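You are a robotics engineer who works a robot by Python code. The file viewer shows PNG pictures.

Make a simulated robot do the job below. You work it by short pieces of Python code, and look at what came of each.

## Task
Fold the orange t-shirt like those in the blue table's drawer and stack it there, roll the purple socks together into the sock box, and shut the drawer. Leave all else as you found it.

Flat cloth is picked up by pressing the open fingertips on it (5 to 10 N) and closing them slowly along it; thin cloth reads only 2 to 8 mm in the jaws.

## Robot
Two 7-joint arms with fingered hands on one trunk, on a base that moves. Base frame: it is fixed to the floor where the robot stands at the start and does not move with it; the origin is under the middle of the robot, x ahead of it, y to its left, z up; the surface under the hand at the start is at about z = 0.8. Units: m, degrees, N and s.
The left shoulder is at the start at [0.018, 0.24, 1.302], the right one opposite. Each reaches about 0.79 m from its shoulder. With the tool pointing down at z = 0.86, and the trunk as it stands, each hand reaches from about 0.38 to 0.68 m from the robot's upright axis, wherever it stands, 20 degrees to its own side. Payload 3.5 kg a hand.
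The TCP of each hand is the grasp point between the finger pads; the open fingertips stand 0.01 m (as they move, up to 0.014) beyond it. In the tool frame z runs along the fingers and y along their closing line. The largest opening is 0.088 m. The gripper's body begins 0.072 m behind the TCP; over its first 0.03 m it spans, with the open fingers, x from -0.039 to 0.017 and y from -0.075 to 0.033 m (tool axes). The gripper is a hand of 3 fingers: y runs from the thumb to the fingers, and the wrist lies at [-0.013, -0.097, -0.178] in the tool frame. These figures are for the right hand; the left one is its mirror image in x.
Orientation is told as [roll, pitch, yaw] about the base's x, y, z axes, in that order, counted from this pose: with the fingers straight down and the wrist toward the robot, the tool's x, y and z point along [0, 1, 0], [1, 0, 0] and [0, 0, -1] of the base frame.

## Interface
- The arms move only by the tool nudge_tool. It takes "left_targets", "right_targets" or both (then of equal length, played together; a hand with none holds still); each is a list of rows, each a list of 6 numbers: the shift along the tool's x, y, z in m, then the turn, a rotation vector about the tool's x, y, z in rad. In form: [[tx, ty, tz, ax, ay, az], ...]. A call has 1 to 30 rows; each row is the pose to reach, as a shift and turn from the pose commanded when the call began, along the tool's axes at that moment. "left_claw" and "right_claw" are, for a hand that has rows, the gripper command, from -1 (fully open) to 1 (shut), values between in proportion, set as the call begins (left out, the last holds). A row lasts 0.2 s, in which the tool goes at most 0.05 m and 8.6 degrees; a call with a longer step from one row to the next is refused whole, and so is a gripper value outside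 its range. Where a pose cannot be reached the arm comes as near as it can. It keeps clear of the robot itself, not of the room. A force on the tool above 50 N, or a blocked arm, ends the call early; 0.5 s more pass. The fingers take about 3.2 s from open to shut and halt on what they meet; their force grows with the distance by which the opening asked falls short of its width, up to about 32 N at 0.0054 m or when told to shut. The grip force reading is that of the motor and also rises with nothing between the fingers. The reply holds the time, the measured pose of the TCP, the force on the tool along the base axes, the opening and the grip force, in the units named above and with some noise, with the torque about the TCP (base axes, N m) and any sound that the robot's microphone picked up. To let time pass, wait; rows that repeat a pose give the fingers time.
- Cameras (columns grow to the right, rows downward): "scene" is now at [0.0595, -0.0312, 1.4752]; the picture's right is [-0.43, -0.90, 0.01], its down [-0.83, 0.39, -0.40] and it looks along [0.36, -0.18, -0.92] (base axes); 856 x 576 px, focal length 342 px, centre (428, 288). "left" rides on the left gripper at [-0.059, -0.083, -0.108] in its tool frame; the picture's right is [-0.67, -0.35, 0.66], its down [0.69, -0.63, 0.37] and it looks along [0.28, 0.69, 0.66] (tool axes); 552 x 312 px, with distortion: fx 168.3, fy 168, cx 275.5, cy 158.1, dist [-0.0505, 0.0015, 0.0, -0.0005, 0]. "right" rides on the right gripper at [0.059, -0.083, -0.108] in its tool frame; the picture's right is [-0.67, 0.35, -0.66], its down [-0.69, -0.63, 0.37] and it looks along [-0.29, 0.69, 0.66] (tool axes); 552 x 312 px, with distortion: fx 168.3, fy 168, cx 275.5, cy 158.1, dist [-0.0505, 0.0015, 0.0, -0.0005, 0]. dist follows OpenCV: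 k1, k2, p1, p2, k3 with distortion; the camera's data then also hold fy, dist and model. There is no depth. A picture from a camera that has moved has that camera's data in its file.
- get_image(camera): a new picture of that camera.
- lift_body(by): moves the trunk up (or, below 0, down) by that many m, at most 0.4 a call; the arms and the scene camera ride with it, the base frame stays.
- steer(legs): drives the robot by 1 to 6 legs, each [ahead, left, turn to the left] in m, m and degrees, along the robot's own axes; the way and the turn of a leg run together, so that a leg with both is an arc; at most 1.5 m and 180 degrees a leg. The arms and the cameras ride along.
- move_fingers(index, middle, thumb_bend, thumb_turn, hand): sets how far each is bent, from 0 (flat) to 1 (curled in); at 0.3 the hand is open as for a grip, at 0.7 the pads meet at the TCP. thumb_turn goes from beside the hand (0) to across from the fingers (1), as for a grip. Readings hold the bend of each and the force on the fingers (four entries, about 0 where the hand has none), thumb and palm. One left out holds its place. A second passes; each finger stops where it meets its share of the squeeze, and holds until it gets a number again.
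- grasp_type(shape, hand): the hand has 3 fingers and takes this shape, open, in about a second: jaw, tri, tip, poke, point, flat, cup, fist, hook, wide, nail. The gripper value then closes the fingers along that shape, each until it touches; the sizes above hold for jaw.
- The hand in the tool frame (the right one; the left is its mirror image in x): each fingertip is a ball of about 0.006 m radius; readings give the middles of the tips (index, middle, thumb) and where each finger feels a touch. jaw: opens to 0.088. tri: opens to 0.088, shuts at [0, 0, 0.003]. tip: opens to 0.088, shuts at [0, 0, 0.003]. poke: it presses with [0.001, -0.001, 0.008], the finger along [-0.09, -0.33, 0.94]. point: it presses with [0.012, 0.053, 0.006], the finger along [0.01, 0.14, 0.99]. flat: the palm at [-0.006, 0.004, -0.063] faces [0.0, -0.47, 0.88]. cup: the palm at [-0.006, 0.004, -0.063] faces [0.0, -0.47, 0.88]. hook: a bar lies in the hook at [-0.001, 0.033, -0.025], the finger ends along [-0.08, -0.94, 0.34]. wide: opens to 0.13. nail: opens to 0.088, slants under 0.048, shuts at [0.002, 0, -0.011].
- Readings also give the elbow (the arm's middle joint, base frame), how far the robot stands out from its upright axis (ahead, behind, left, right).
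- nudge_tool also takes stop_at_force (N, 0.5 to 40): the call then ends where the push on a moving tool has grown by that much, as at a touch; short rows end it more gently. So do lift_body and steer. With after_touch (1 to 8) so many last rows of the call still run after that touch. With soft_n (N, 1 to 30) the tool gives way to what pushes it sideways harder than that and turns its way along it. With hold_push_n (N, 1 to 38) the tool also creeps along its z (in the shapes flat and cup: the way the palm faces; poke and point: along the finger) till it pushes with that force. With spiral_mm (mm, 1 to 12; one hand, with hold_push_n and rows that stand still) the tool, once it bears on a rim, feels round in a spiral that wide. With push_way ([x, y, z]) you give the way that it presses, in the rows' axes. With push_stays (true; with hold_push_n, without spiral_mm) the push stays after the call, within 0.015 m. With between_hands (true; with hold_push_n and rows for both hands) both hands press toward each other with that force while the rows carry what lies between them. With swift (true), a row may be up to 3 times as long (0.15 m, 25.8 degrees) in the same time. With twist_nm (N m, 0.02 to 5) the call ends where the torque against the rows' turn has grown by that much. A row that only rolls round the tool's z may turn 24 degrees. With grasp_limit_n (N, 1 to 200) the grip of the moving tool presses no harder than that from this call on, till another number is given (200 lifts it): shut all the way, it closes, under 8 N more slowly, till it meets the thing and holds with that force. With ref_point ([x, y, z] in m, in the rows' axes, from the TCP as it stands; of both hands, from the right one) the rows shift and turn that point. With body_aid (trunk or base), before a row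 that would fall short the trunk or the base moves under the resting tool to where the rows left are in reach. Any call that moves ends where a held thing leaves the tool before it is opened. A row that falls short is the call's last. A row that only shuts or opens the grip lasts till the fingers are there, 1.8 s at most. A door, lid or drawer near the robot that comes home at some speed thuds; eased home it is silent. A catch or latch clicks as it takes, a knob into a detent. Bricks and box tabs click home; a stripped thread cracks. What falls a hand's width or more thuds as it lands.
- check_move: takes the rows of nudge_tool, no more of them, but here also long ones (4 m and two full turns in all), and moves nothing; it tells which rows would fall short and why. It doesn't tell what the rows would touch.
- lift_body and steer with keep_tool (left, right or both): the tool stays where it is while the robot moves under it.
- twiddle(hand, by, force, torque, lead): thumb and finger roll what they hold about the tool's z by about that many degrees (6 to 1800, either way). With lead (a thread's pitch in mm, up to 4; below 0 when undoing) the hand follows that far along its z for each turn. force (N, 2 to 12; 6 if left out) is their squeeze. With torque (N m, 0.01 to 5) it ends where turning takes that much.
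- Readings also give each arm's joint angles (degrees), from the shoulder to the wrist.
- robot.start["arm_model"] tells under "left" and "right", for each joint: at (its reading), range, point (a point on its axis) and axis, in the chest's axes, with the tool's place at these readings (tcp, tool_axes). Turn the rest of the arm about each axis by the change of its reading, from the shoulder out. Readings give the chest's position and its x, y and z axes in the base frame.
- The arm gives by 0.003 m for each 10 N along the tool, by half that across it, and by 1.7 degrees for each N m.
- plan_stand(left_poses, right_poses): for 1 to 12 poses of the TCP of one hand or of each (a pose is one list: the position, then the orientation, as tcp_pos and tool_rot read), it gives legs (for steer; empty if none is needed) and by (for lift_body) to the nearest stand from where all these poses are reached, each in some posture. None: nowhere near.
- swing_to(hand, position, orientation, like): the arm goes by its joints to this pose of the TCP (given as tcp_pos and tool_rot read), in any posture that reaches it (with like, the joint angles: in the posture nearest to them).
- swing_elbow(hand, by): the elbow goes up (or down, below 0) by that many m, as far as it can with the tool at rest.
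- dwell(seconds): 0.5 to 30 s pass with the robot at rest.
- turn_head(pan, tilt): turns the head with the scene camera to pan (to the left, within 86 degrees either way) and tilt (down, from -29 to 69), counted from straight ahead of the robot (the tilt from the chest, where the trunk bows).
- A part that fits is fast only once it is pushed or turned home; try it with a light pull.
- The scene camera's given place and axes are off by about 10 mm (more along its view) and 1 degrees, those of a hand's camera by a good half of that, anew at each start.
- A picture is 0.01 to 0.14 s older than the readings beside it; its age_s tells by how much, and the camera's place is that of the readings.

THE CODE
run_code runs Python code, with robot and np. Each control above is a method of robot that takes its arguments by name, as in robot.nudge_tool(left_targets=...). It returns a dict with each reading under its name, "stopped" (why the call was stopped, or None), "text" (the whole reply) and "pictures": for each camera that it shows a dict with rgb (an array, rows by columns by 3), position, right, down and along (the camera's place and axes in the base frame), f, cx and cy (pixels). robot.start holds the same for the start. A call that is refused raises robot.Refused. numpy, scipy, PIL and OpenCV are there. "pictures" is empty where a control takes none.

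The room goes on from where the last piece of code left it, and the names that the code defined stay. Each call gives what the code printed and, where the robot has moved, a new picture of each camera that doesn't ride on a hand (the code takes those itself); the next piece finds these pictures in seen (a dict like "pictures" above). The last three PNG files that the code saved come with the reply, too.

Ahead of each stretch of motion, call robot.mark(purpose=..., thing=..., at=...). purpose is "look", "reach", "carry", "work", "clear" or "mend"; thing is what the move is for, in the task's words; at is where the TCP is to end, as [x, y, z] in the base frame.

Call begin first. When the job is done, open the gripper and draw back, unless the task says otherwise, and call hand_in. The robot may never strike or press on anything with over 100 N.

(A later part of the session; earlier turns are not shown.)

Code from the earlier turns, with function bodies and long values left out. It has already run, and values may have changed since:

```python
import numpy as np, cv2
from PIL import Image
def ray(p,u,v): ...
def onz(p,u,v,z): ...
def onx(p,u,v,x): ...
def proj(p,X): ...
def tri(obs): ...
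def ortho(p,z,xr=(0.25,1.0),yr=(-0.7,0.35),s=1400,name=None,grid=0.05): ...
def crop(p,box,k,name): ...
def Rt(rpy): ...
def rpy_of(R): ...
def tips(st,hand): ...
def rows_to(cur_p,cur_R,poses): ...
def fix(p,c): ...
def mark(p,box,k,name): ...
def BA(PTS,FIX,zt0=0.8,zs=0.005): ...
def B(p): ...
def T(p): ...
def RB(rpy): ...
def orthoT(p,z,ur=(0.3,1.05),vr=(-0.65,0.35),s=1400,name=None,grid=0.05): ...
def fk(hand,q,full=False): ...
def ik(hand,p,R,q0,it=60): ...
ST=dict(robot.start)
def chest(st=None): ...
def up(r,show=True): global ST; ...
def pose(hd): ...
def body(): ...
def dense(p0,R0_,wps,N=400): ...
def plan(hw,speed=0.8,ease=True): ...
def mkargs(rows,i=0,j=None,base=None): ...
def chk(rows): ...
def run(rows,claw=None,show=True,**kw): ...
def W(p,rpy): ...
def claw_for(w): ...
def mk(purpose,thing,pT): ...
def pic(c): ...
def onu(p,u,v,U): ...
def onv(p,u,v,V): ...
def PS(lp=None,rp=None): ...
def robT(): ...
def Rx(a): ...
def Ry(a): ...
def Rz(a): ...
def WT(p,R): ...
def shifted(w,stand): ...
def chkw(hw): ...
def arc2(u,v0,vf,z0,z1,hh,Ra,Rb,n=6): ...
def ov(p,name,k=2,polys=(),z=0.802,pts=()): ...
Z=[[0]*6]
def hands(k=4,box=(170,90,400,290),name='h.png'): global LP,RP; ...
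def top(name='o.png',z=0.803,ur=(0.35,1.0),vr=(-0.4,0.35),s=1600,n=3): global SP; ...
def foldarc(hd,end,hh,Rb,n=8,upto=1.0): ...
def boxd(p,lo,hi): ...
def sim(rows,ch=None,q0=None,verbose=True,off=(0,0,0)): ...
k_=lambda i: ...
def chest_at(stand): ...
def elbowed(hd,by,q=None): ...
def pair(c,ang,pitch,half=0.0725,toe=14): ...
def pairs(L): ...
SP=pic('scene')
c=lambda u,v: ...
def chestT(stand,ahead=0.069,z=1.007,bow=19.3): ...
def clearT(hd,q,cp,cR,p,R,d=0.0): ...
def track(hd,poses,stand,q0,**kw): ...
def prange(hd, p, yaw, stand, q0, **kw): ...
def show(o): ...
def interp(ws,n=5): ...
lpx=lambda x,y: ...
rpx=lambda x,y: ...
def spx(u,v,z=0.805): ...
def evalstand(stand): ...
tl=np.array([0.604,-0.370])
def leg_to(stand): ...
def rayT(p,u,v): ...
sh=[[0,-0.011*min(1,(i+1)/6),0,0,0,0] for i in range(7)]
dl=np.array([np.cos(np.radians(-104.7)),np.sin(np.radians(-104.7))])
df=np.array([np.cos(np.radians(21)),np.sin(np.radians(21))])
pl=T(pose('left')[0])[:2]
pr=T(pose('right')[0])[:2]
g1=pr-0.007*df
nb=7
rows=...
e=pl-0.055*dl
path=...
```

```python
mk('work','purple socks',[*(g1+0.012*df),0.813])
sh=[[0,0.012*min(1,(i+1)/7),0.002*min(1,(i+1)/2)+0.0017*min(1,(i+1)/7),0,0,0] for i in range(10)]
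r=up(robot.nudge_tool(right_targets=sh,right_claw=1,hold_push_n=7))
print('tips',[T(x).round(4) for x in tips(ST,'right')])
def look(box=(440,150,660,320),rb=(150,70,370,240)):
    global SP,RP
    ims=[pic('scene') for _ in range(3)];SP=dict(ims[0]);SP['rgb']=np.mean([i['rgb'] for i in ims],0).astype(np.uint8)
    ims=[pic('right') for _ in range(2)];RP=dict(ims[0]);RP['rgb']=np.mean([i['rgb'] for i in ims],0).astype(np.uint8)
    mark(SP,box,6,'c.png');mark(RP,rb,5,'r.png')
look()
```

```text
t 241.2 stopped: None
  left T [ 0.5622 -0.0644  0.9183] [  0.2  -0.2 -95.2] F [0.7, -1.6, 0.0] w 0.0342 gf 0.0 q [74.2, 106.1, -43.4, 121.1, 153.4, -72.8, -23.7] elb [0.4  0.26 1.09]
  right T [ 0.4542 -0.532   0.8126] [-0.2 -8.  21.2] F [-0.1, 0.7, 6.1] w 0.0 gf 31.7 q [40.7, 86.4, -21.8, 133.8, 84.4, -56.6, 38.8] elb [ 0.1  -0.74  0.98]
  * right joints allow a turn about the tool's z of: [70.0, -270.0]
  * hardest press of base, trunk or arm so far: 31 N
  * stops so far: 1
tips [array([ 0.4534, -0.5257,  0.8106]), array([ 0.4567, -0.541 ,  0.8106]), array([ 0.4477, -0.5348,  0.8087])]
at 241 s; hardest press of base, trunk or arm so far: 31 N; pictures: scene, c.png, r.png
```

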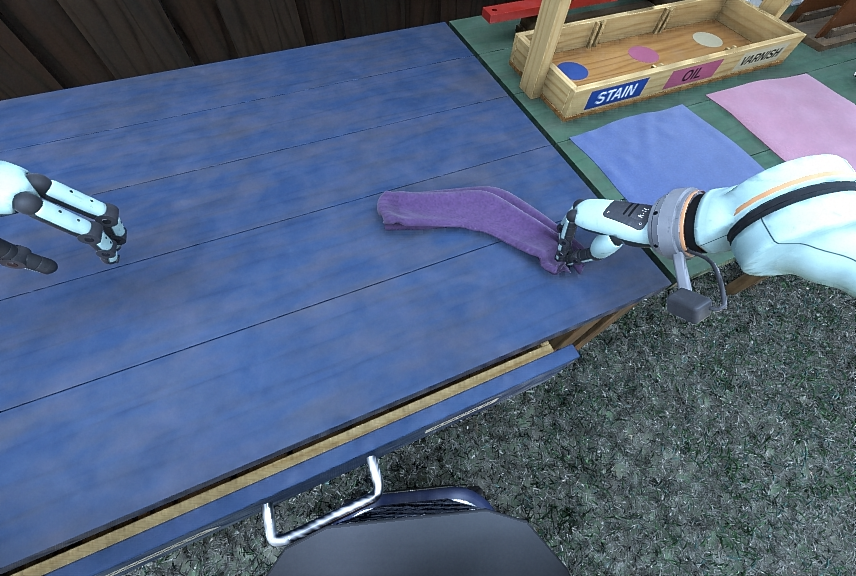

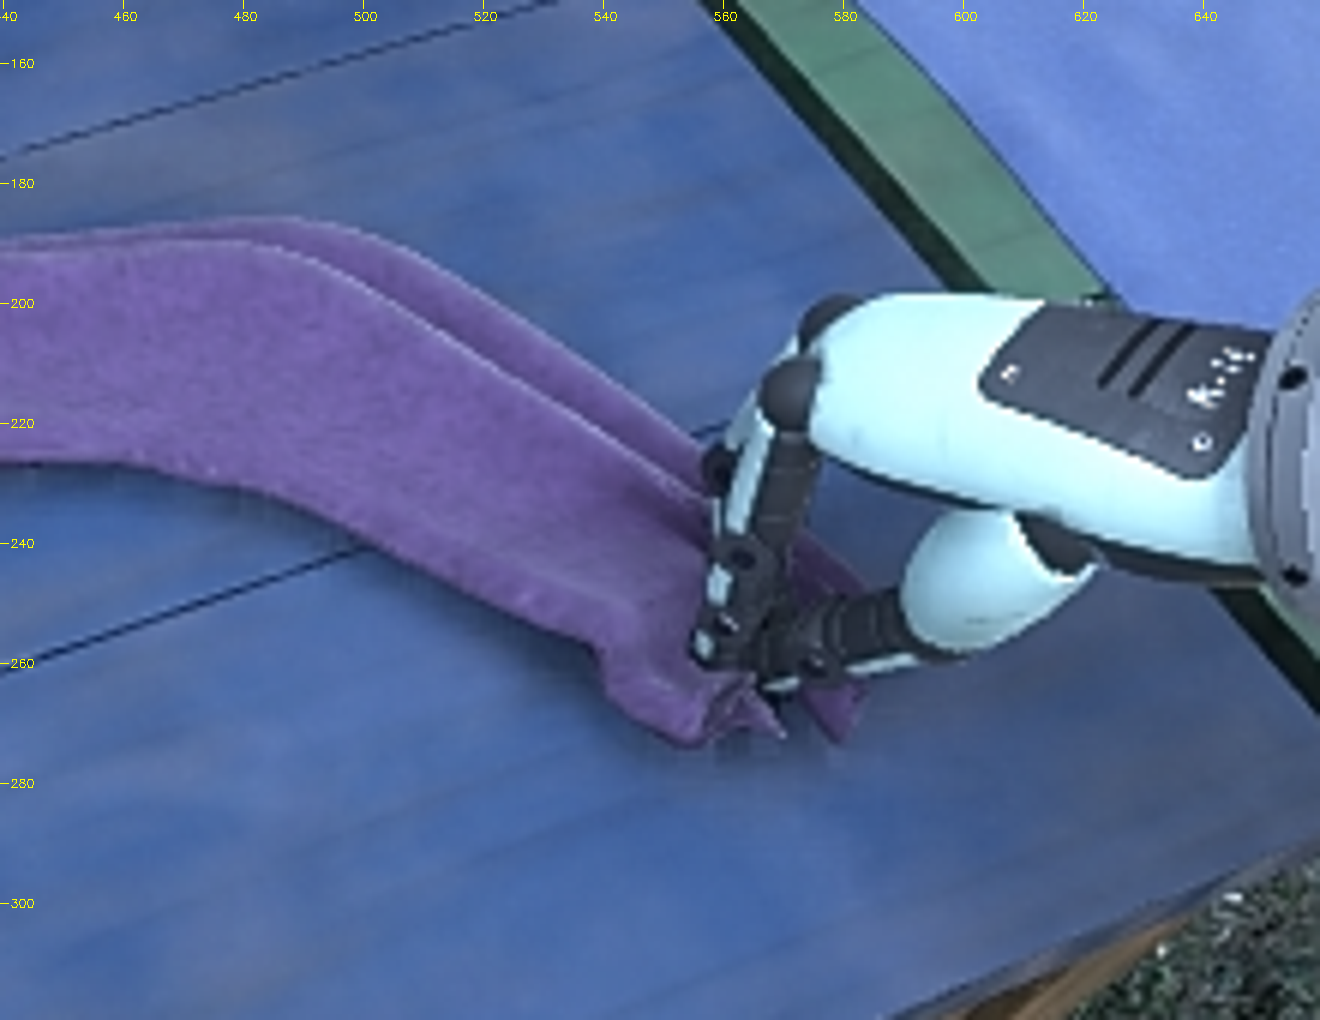

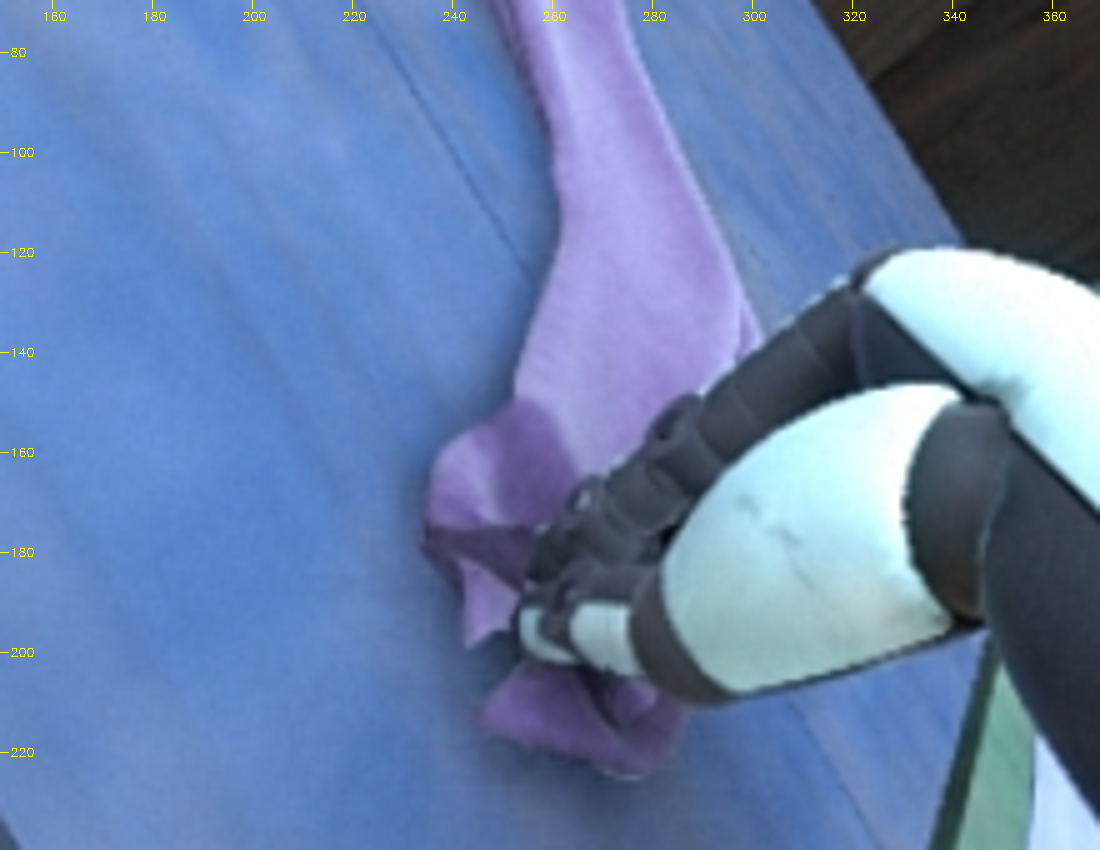

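```python
p0=T(pose('right')[0])[:2]
def stroke(p0,pts,speed=0.6,go=True,claw=None,**kw):
    """pts: (s along yaw dir, z, pitch, yaw[, side])"""
    w=[]
    for pt in pts:
        s,z,pi_,y=pt[:4];sd=pt[4] if len(pt)>4 else 0
        d=np.array([np.cos(np.radians(y)),np.sin(np.radians(y))]);w.append(W([*(p0+s*d+sd*np.array([-d[1],d[0]])),z],[0,pi_,y]))
    rows=plan({'right':w},speed)
    ok=chk(rows) and sim(rows)['ok']
    if ok and go: return run(rows,claw=None if claw is None else {'right':claw},**kw)
    print('NOT RUN' if go else 'dry',ok)
mk('work','purple socks',[*(p0+0.04*df),0.832])
r=stroke(p0,[(0.002,0.825,0,21),(0.012,0.840,22,21)])
look()
```

```text
check 7 rows: every row is in reach
right worst [0.    0.014 1.   ] clear (np.float64(0.094), 0, 'cam') q [  79.   74.  -46.  117.  119. -103.   54.] elbow [ 0.22 -0.72  1.  ]
t 243.2 stopped: None
  left T [ 0.5622 -0.0646  0.9185] [  0.2  -0.2 -95.2] F [0.3, -1.5, 0.0] w 0.0342 gf 0.1 q [74.2, 106.3, -43.4, 121.2, 153.5, -72.7, -23.8] elb [0.4  0.26 1.09]
  right T [ 0.4651 -0.528   0.8381] [-0.1 21.8 20.7] F [1.9, 0.2, 0.5] w 0.0 gf 32.4 q [79.7, 74.1, -46.8, 118.1, 118.3, -102.3, 54.8] elb [ 0.22 -0.72  1.  ]
  * right joints allow a turn about the tool's z of: [130.0, -70.0]
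  * hardest press of base, trunk or arm so far: 31 N
  * stops so far: 1
at 243 s; hardest press of base, trunk or arm so far: 31 N; pictures: scene, c.png, r.png
```

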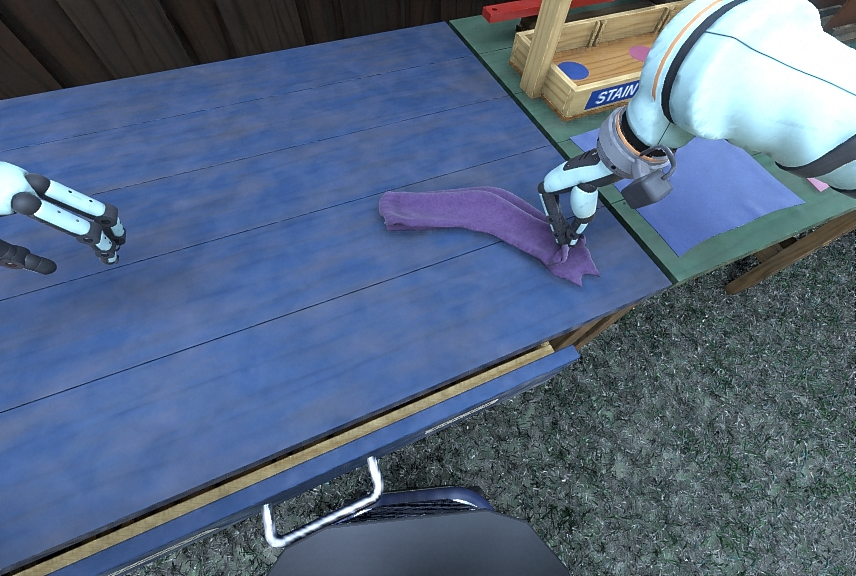

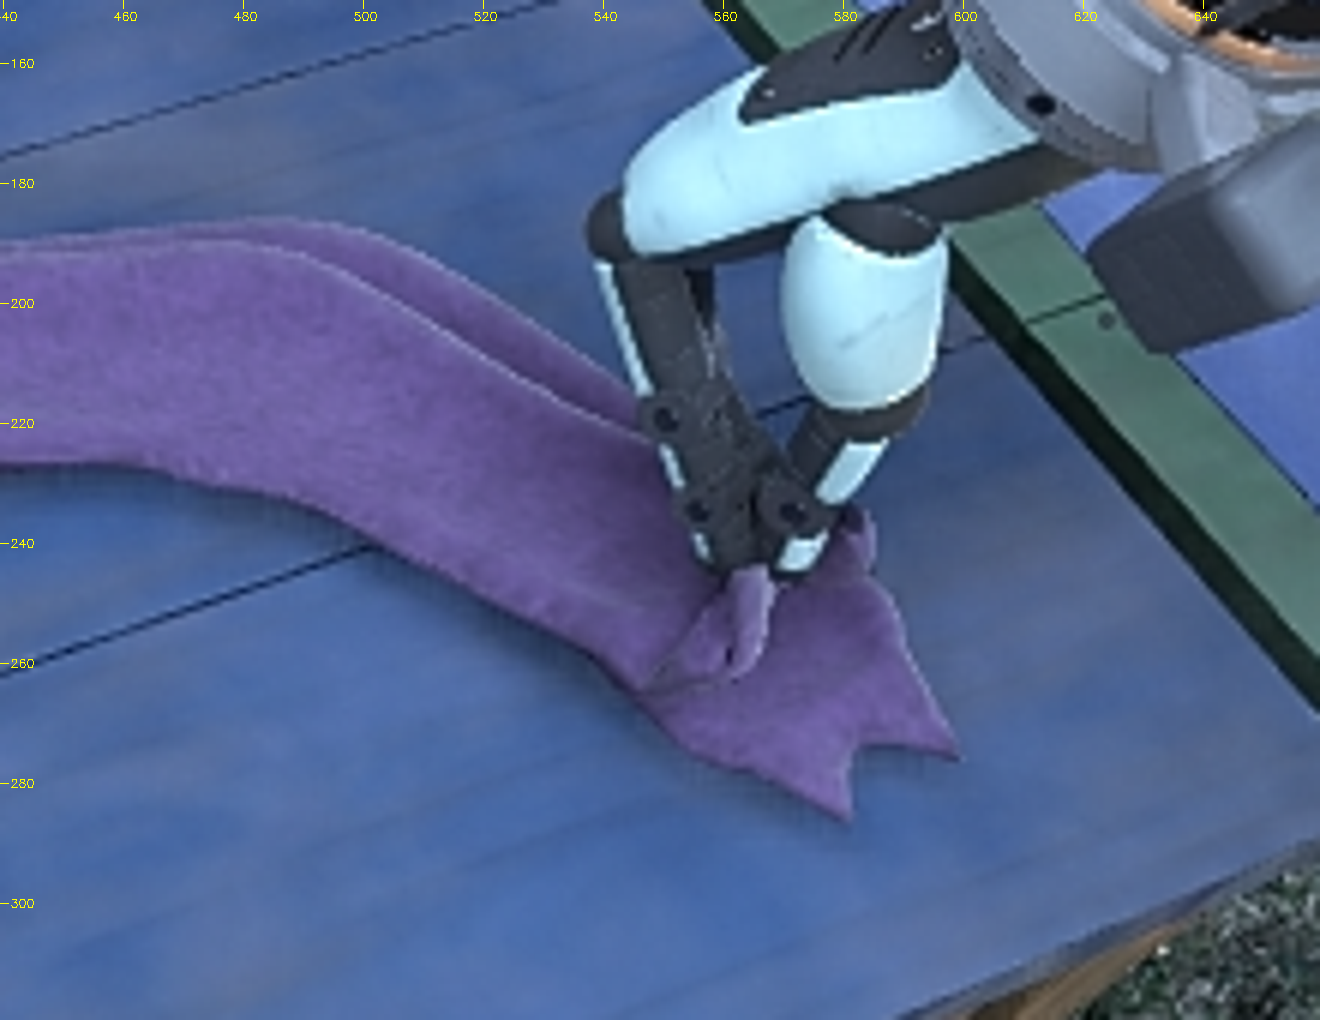

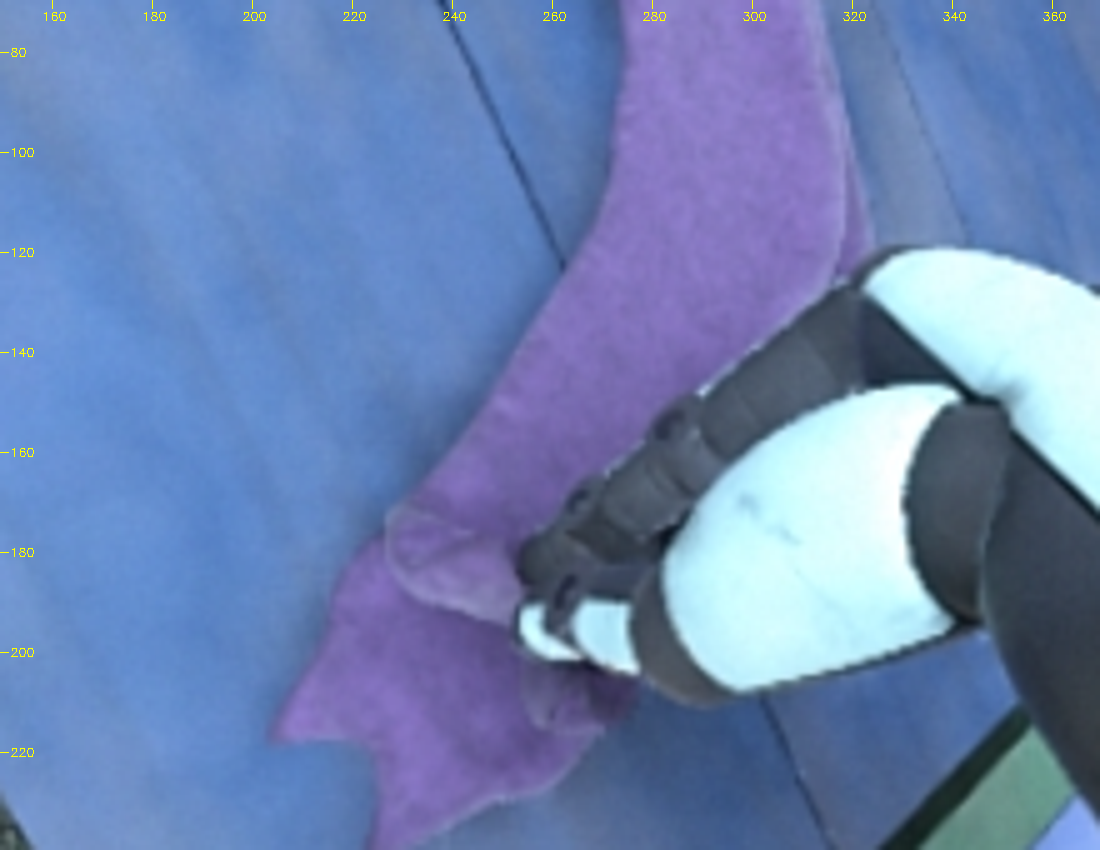

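```python
mk('work','purple socks',[*(p0+0.048*df),0.829])
r=stroke(p0,[(0.030,0.838,42,21),(0.048,0.829,58,21)])
look()
print('tips',[T(x).round(4) for x in tips(ST,'right')])
```

```text
check 9 rows: every row is in reach
right worst [0.    0.006 7.   ] clear (np.float64(0.132), 8, 'cam') q [ 103.   50.  -77.   82.  150. -135.   66.] elbow [ 0.35 -0.63  1.02]
t 245.4 stopped: None
  left T [ 0.5627 -0.0641  0.9182] [  0.2  -0.2 -95.2] F [0.0, -1.4, 0.5] w 0.0342 gf 0.1 q [74.2, 106.4, -43.3, 121.3, 153.6, -72.7, -23.8] elb [0.4  0.26 1.09]
  right T [ 0.4996 -0.5142  0.8288] [ 0.1 58.2 21.1] F [-0.4, 0.5, 1.8] w 0.0 gf 31.5 q [104.2, 50.2, -78.2, 81.6, 150.0, -134.4, 65.2] elb [ 0.34 -0.63  1.03]
  * right joints allow a turn about the tool's z of: [90.0, -20.0]
  * hardest press of base, trunk or arm so far: 31 N
  * stops so far: 1
tips [array([ 0.4962, -0.5088,  0.8266]), array([ 0.5008, -0.5237,  0.8288]), array([ 0.4937, -0.5161,  0.8335])]
at 245 s; hardest press of base, trunk or arm so far: 31 N; pictures: scene, c.png, r.png
```

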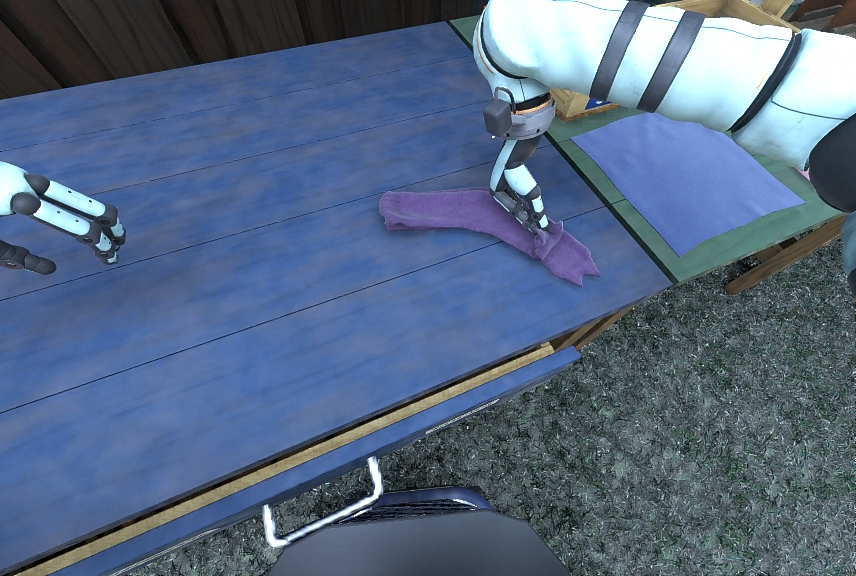

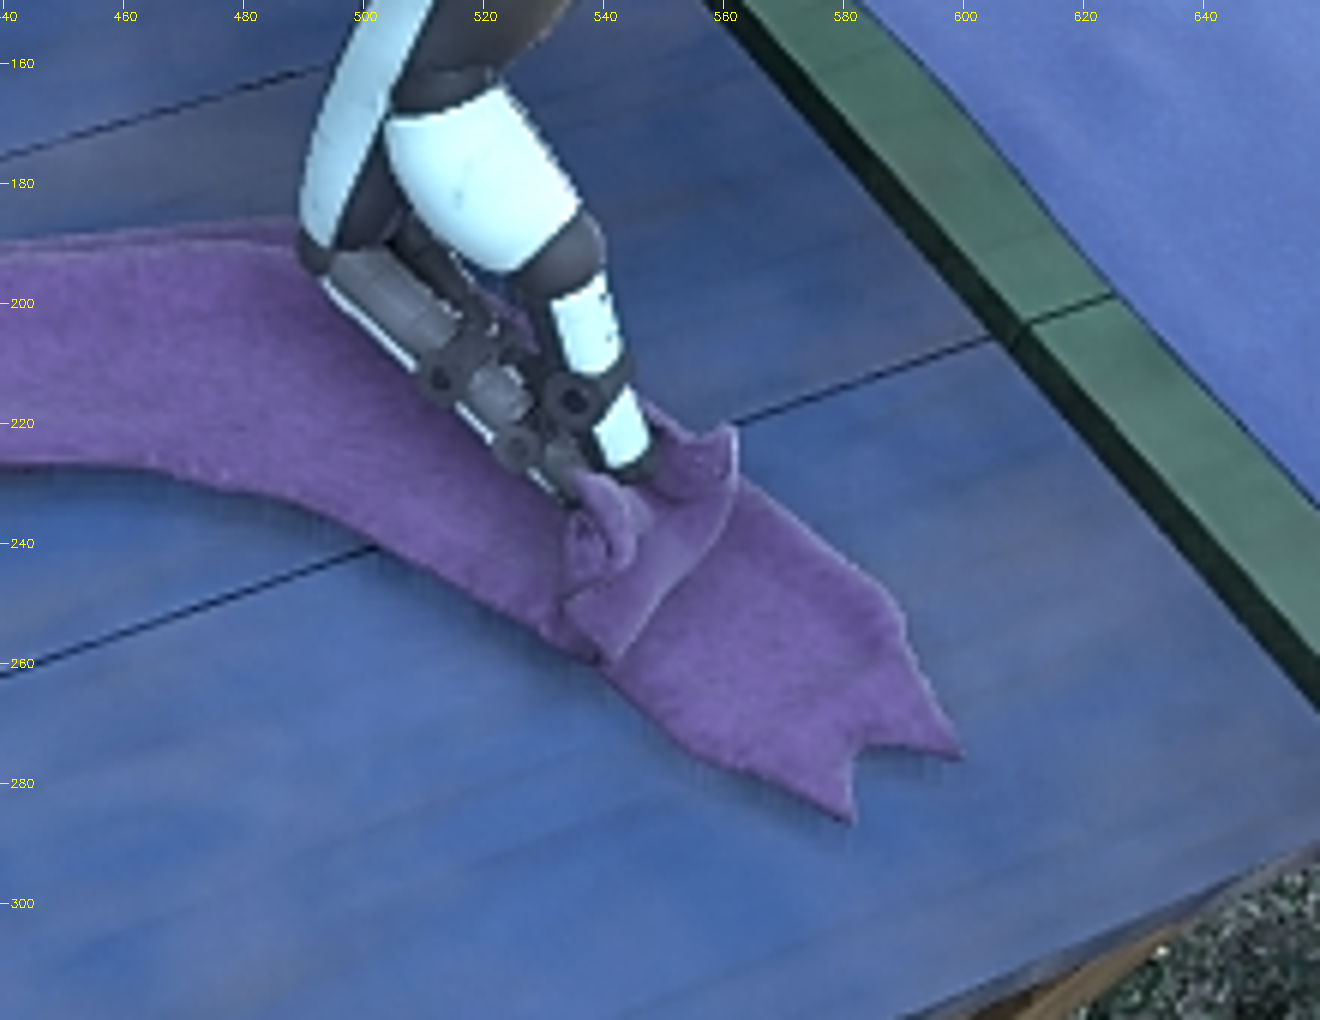

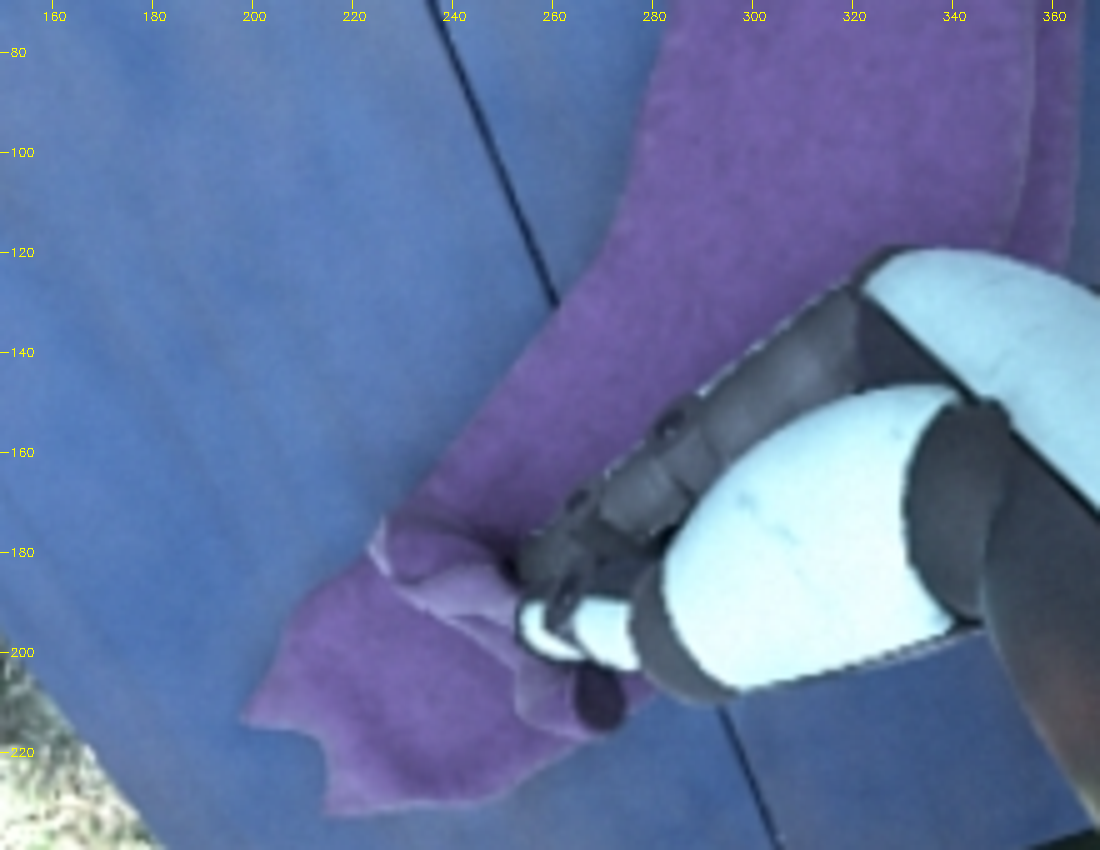

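```python
mk('clear','purple socks',[*(p0+0.075*df),0.85])
sh=[[0,-0.011*min(1,(i+1)/5),0,0,0,0] for i in range(5)]
r=up(robot.nudge_tool(right_targets=sh,right_claw=claw_for(0.026)),False)
look();Image.open('c.png').save('c0.png')
p1=T(pose('right')[0]);print(p1)
r=stroke(p1[:2],[(0.02,p1[2]+0.001,58,21),(0.034,p1[2]+0.006,54,21)],speed=0.25)
look()
```

```text
[ 0.494  -0.5163  0.8381]
check 5 rows: every row is in reach
right worst [0.   0.02 2.  ] clear (np.float64(0.141), 0, 'cam') q [ 105.   48.  -75.   77.  148. -134.   63.] elbow [ 0.36 -0.62  1.03]
t 248.1 stopped: None
  left T [ 0.5625 -0.0641  0.9182] [  0.2  -0.2 -95.2] F [-0.1, -1.5, 0.5] w 0.0342 gf 0.2 q [74.2, 106.4, -43.4, 121.3, 153.6, -72.6, -23.8] elb [0.4  0.26 1.09]
  right T [ 0.5251 -0.504   0.8441] [ 0.6 54.  21.5] F [-0.9, 0.7, 1.0] w 0.0265 gf 0.0 q [105.8, 47.7, -75.9, 76.9, 148.3, -133.4, 62.7] elb [ 0.35 -0.62  1.03]
  * right joints allow a turn about the tool's z of: [90.0, -20.0]
  * hardest press of base, trunk or arm so far: 31 N
  * stops so far: 1
at 248 s; hardest press of base, trunk or arm so far: 31 N; pictures: scene, c0.png, c.png, r.png
```

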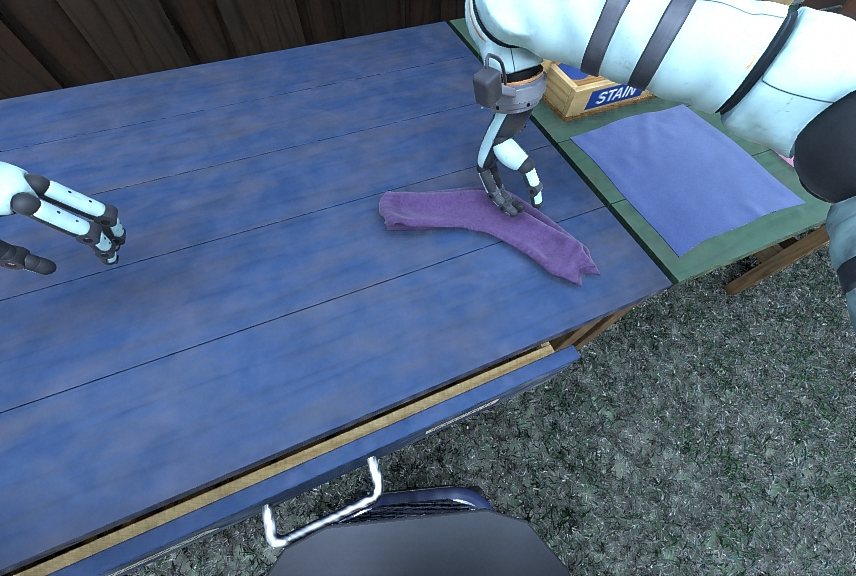

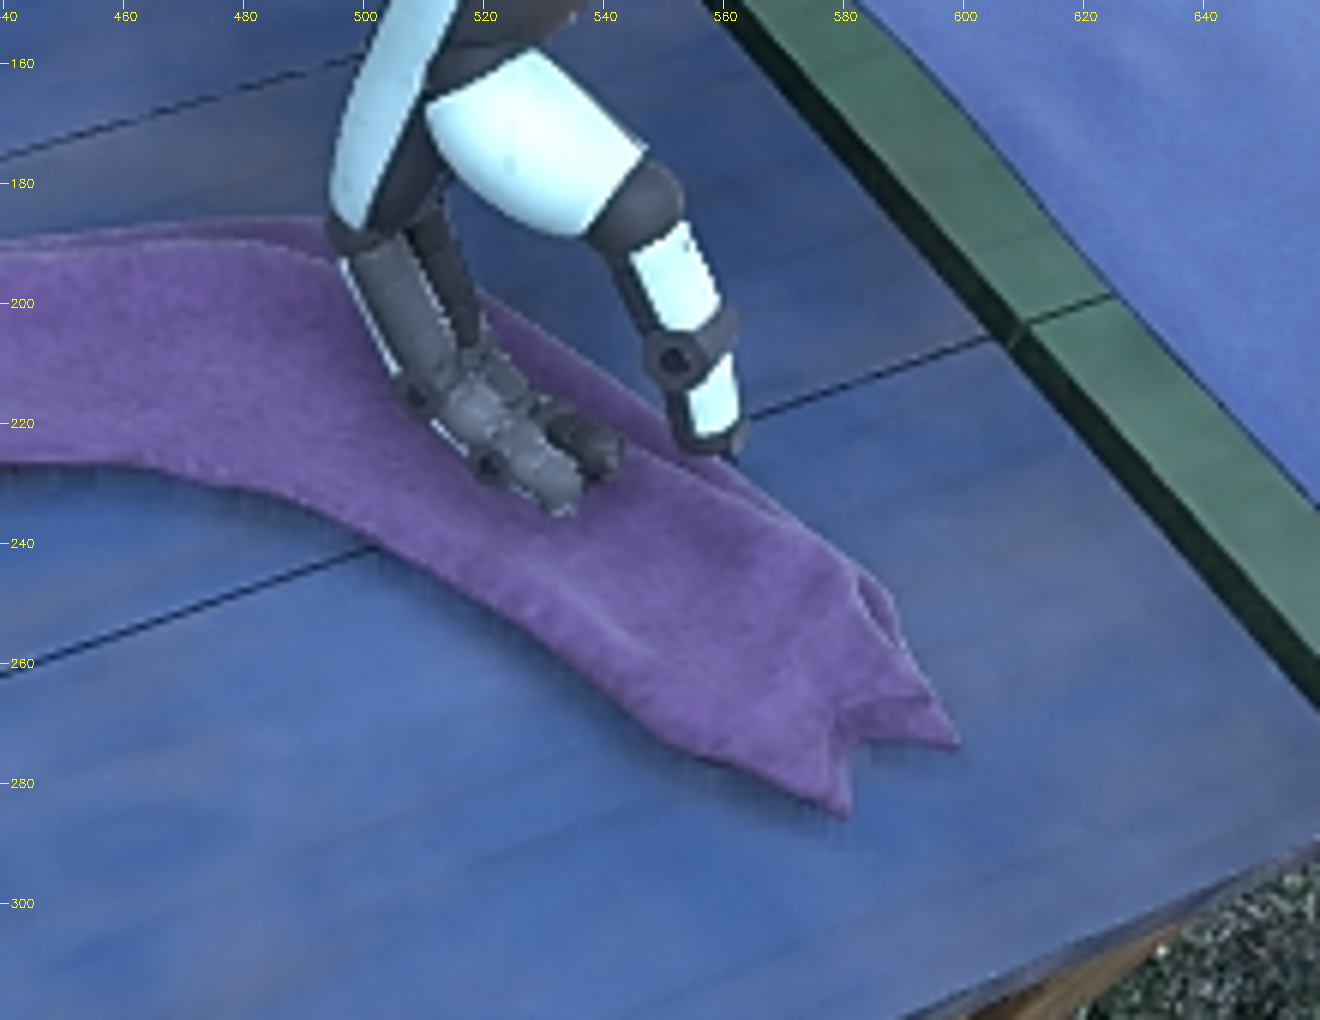

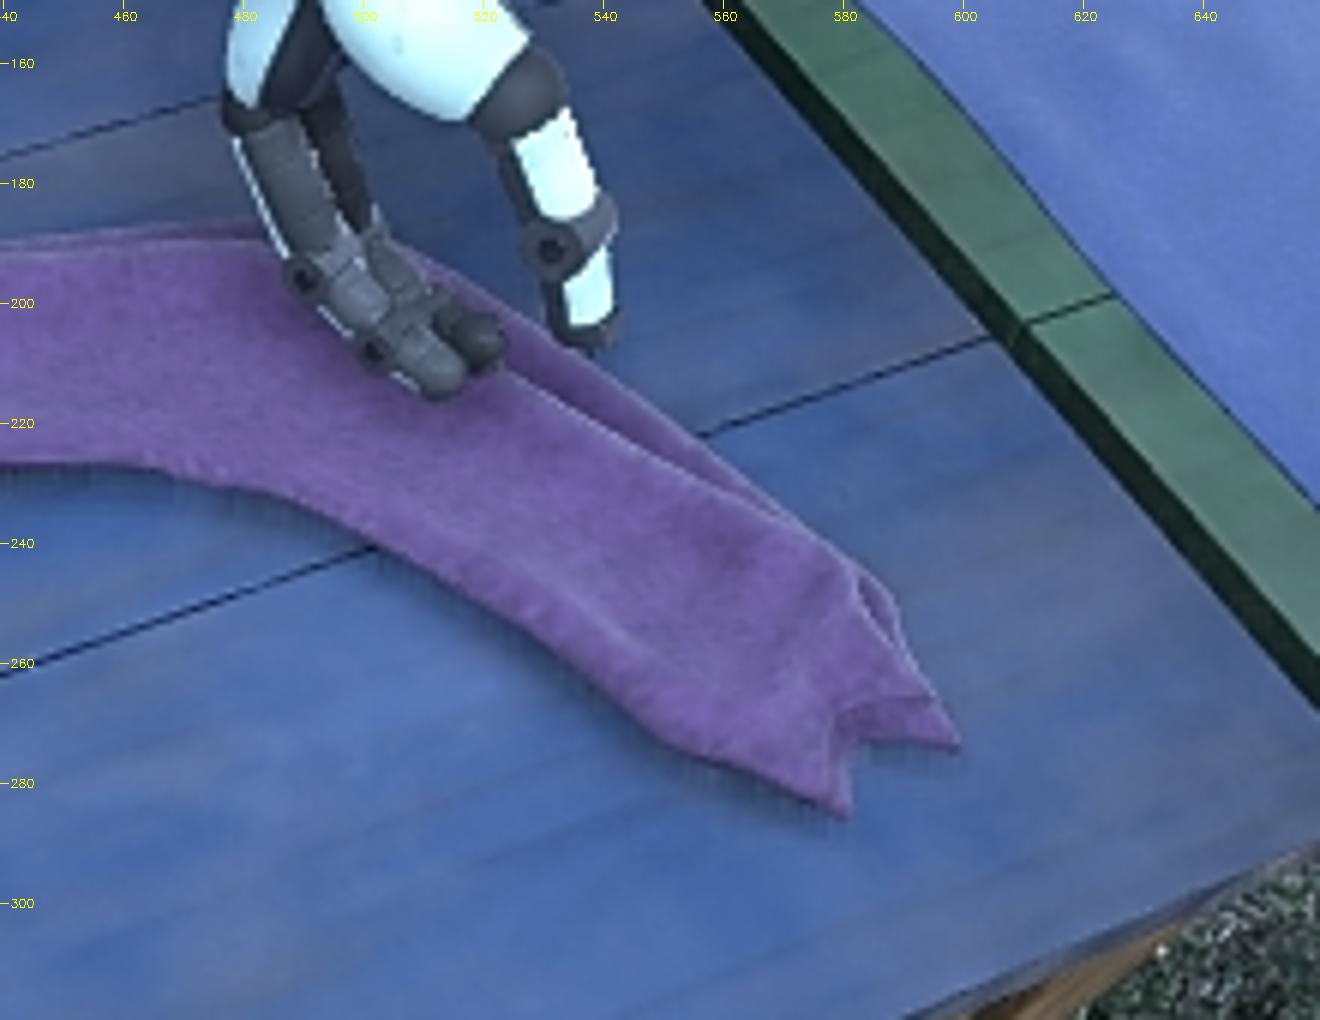

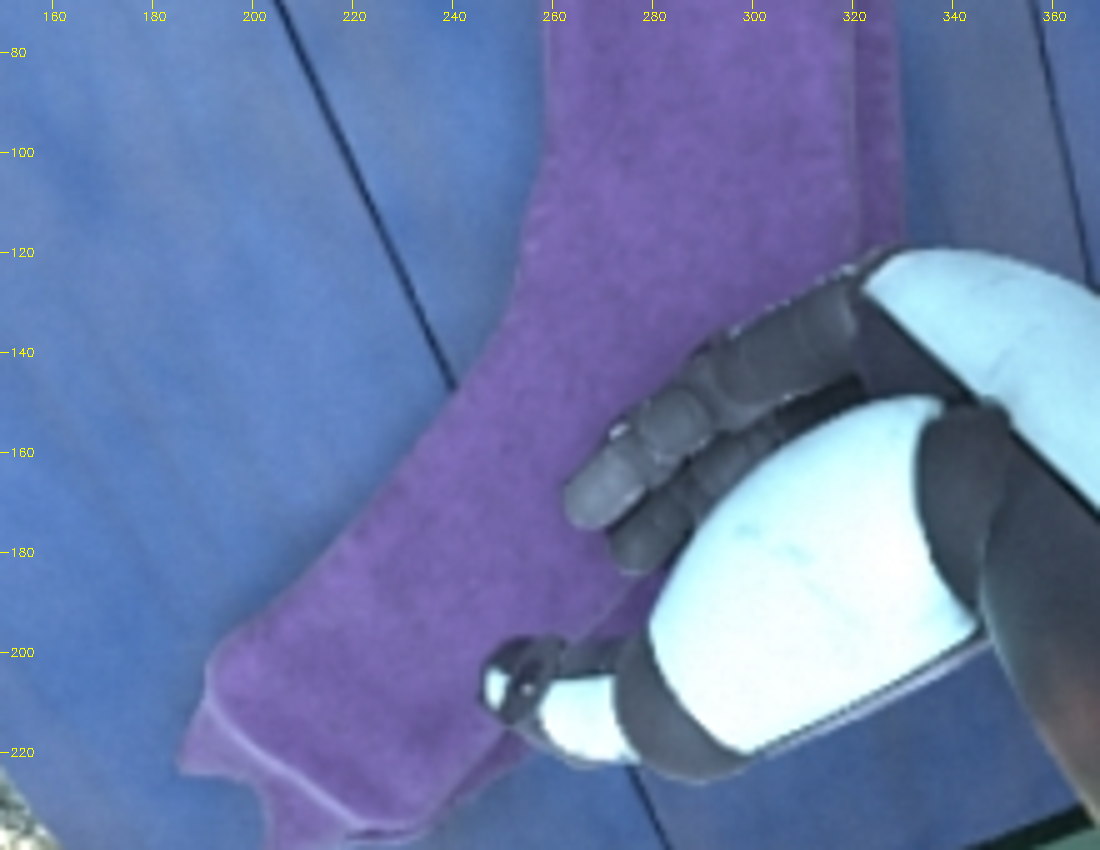

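```python
top('o2.png',z=0.806,ur=(0.37,0.68),vr=(-0.62,-0.28),s=3000)
print('notch low',T(onz(SP,582.5,271.5,0.803)),'notch up',T(onz(SP,579,268,0.809)))
def dirs(yaw): d=np.array([np.cos(np.radians(yaw)),np.sin(np.radians(yaw))]);return d,np.array([-d[1],d[0]])
def tcp_from(which,s,z,pitch,w):
    th=np.radians(pitch);y=np.array([np.cos(th),-np.sin(th)]);zz=np.array([-np.sin(th),-np.cos(th)])
    h=max(w/2+0.006,0.004)
    off={'T':-h*y+0.0025*zz,'F':h*y+0.0035*zz,'C':0.003*zz}[which]
    return np.array([s,z])-off
def PP(org,yaw,which,s,z,pitch,w,side=0.0):
    d,l=dirs(yaw);c=tcp_from(which,s,z,pitch,w);return W([*(np.array(org)+c[0]*d+side*l),c[1]],[0,pitch,yaw])
def TF(org,yaw):
    d,l=dirs(yaw);t=[T(x) for x in tips(ST,'right')];f=(t[0]+t[1])/2
    g=lambda x:np.round([(x[:2]-org)@d,x[2],(x[:2]-org)@l],4)
    print('thumb (s,z,side)',g(t[2]),'fingers',g(f),'touch',ST.get('right_finger forces'))
print([k for k in ST if k.startswith('right')])
```

```text
notch low [ 0.4275 -0.5463  0.803 ] notch up [ 0.4313 -0.5406  0.809 ]
['right_tcp_pos', 'right_tool_rot', 'right_force', 'right_moment', 'right_grip_width', 'right_grip_force', 'right_shape', 'right_bend', 'right_finger forces', 'right_fingertips', 'right_joint angles', 'right_elbow', "right joints allow a turn about the tool's z of", 'right_mean force', 'right_touch', 'right hand out of reach, approached as far as the arm can']
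at 248 s; hardest press of base, trunk or arm so far: 31 N; pictures: o2.png
```

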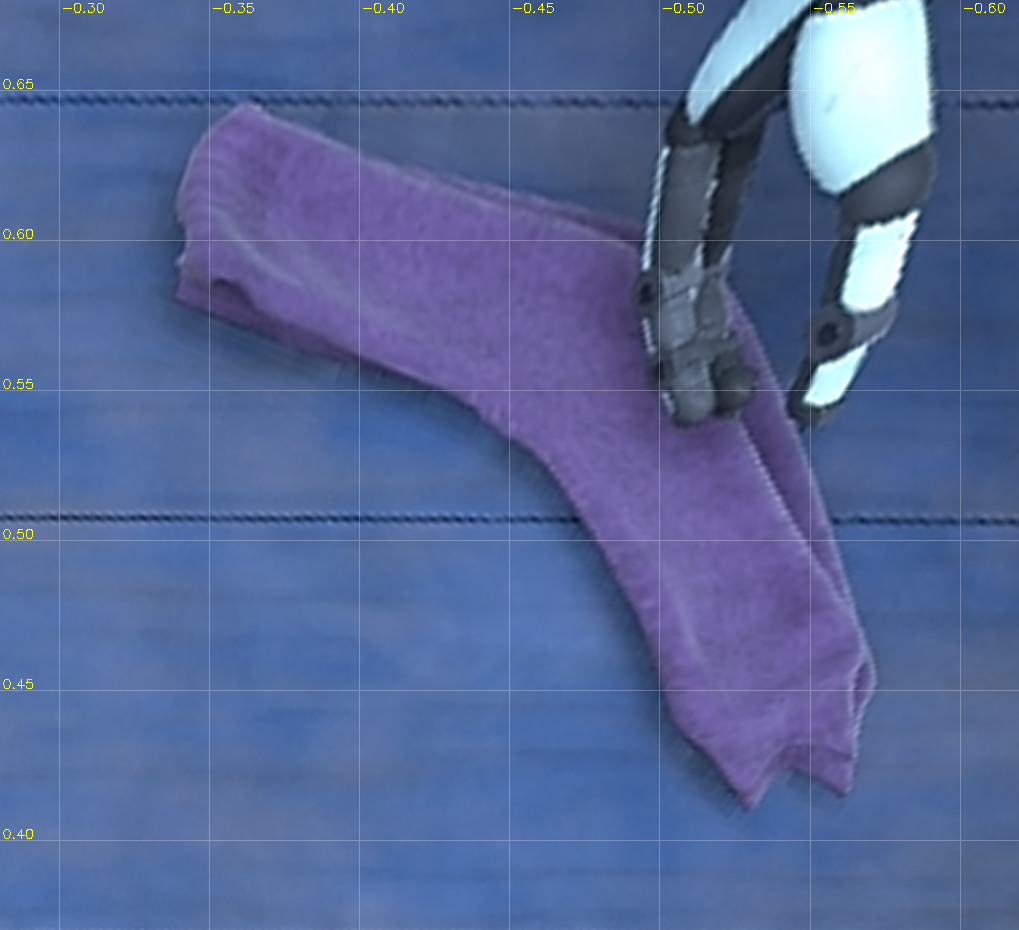

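```python
org=np.array([0.4275,-0.545]);yw=23
w=[PP(org,22,'C',0.06,0.856,28,0.036),PP(org,yw,'C',0.02,0.842,-4,0.036),PP(org,yw,'T',-0.008,0.810,-13,0.036)]
rows=plan({'right':w},0.85)
cl=[PP(org,yw,'T',-0.008+0.038*k,0.8055,-13-15*k,0.036*(1-k)) for k in np.linspace(0,1,8)[1:]]
print(chkw({'right':w+cl}))
if chk(rows) and sim({'right':rows['right']+cl})['ok']:
    mk('reach','purple socks',T(w[-1][0]))
    r=run(rows,claw={'right':claw_for(0.036)})
    r=up(robot.nudge_tool(right_targets=Z*7,hold_push_n=7))
    TF(org,yw);look()
```

```text
every row is in reach
check 11 rows: every row is in reach
right worst [0.    0.053 8.   ] clear (np.float64(0.059), 17, 'cam') q [ 16.  86. -10. 134.  59. -23.  33.] elbow [ 0.05 -0.74  0.96]
t 250.7 stopped: None
  left T [ 0.5623 -0.065   0.9185] [  0.2  -0.1 -95.2] F [1.0, -1.8, 0.7] w 0.0342 gf 0.1 q [74.2, 106.1, -43.5, 121.1, 153.4, -72.7, -23.8] elb [0.4  0.26 1.09]
  right T [ 0.4417 -0.5407  0.8177] [ -0.2 -13.1  23.2] F [-0.6, 0.5, 0.7] w 0.0357 gf 0.2 q [25.7, 89.9, -9.8, 134.9, 83.7, -45.0, 29.8] elb [ 0.07 -0.74  0.99]
  * right joints allow a turn about the tool's z of: [30.0, -270.0]
  * hardest press of base, trunk or arm so far: 31 N
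  * stops so far: 1
t 252.6 stopped: None
  left T [ 0.5619 -0.0646  0.9184] [  0.2  -0.2 -95.2] F [0.5, -1.5, 0.6] w 0.0342 gf 0.0 q [74.1, 106.0, -43.5, 121.0, 153.3, -72.8, -23.7] elb [0.4  0.26 1.09]
  right T [ 0.4421 -0.5394  0.8158] [ -0.2 -12.8  23.2] F [-1.0, -1.2, 8.2] w 0.0351 gf 0.1 q [26.8, 89.3, -11.0, 134.7, 83.7, -46.0, 30.2] elb [ 0.07 -0.74  0.98]
  * right joints allow a turn about the tool's z of: [30.0, -270.0]
  * hardest press of base, trunk or arm so far: 31 N
  * stops so far: 1
thumb (s,z,side) [-0.0077  0.8073 -0.0005] fingers [ 0.0404  0.8173 -0.0019] touch [0.0, 0.0, 0.0, 0.0, 7.5, 0.0]
at 253 s; hardest press of base, trunk or arm so far: 31 N; pictures: scene, c.png, r.png
```

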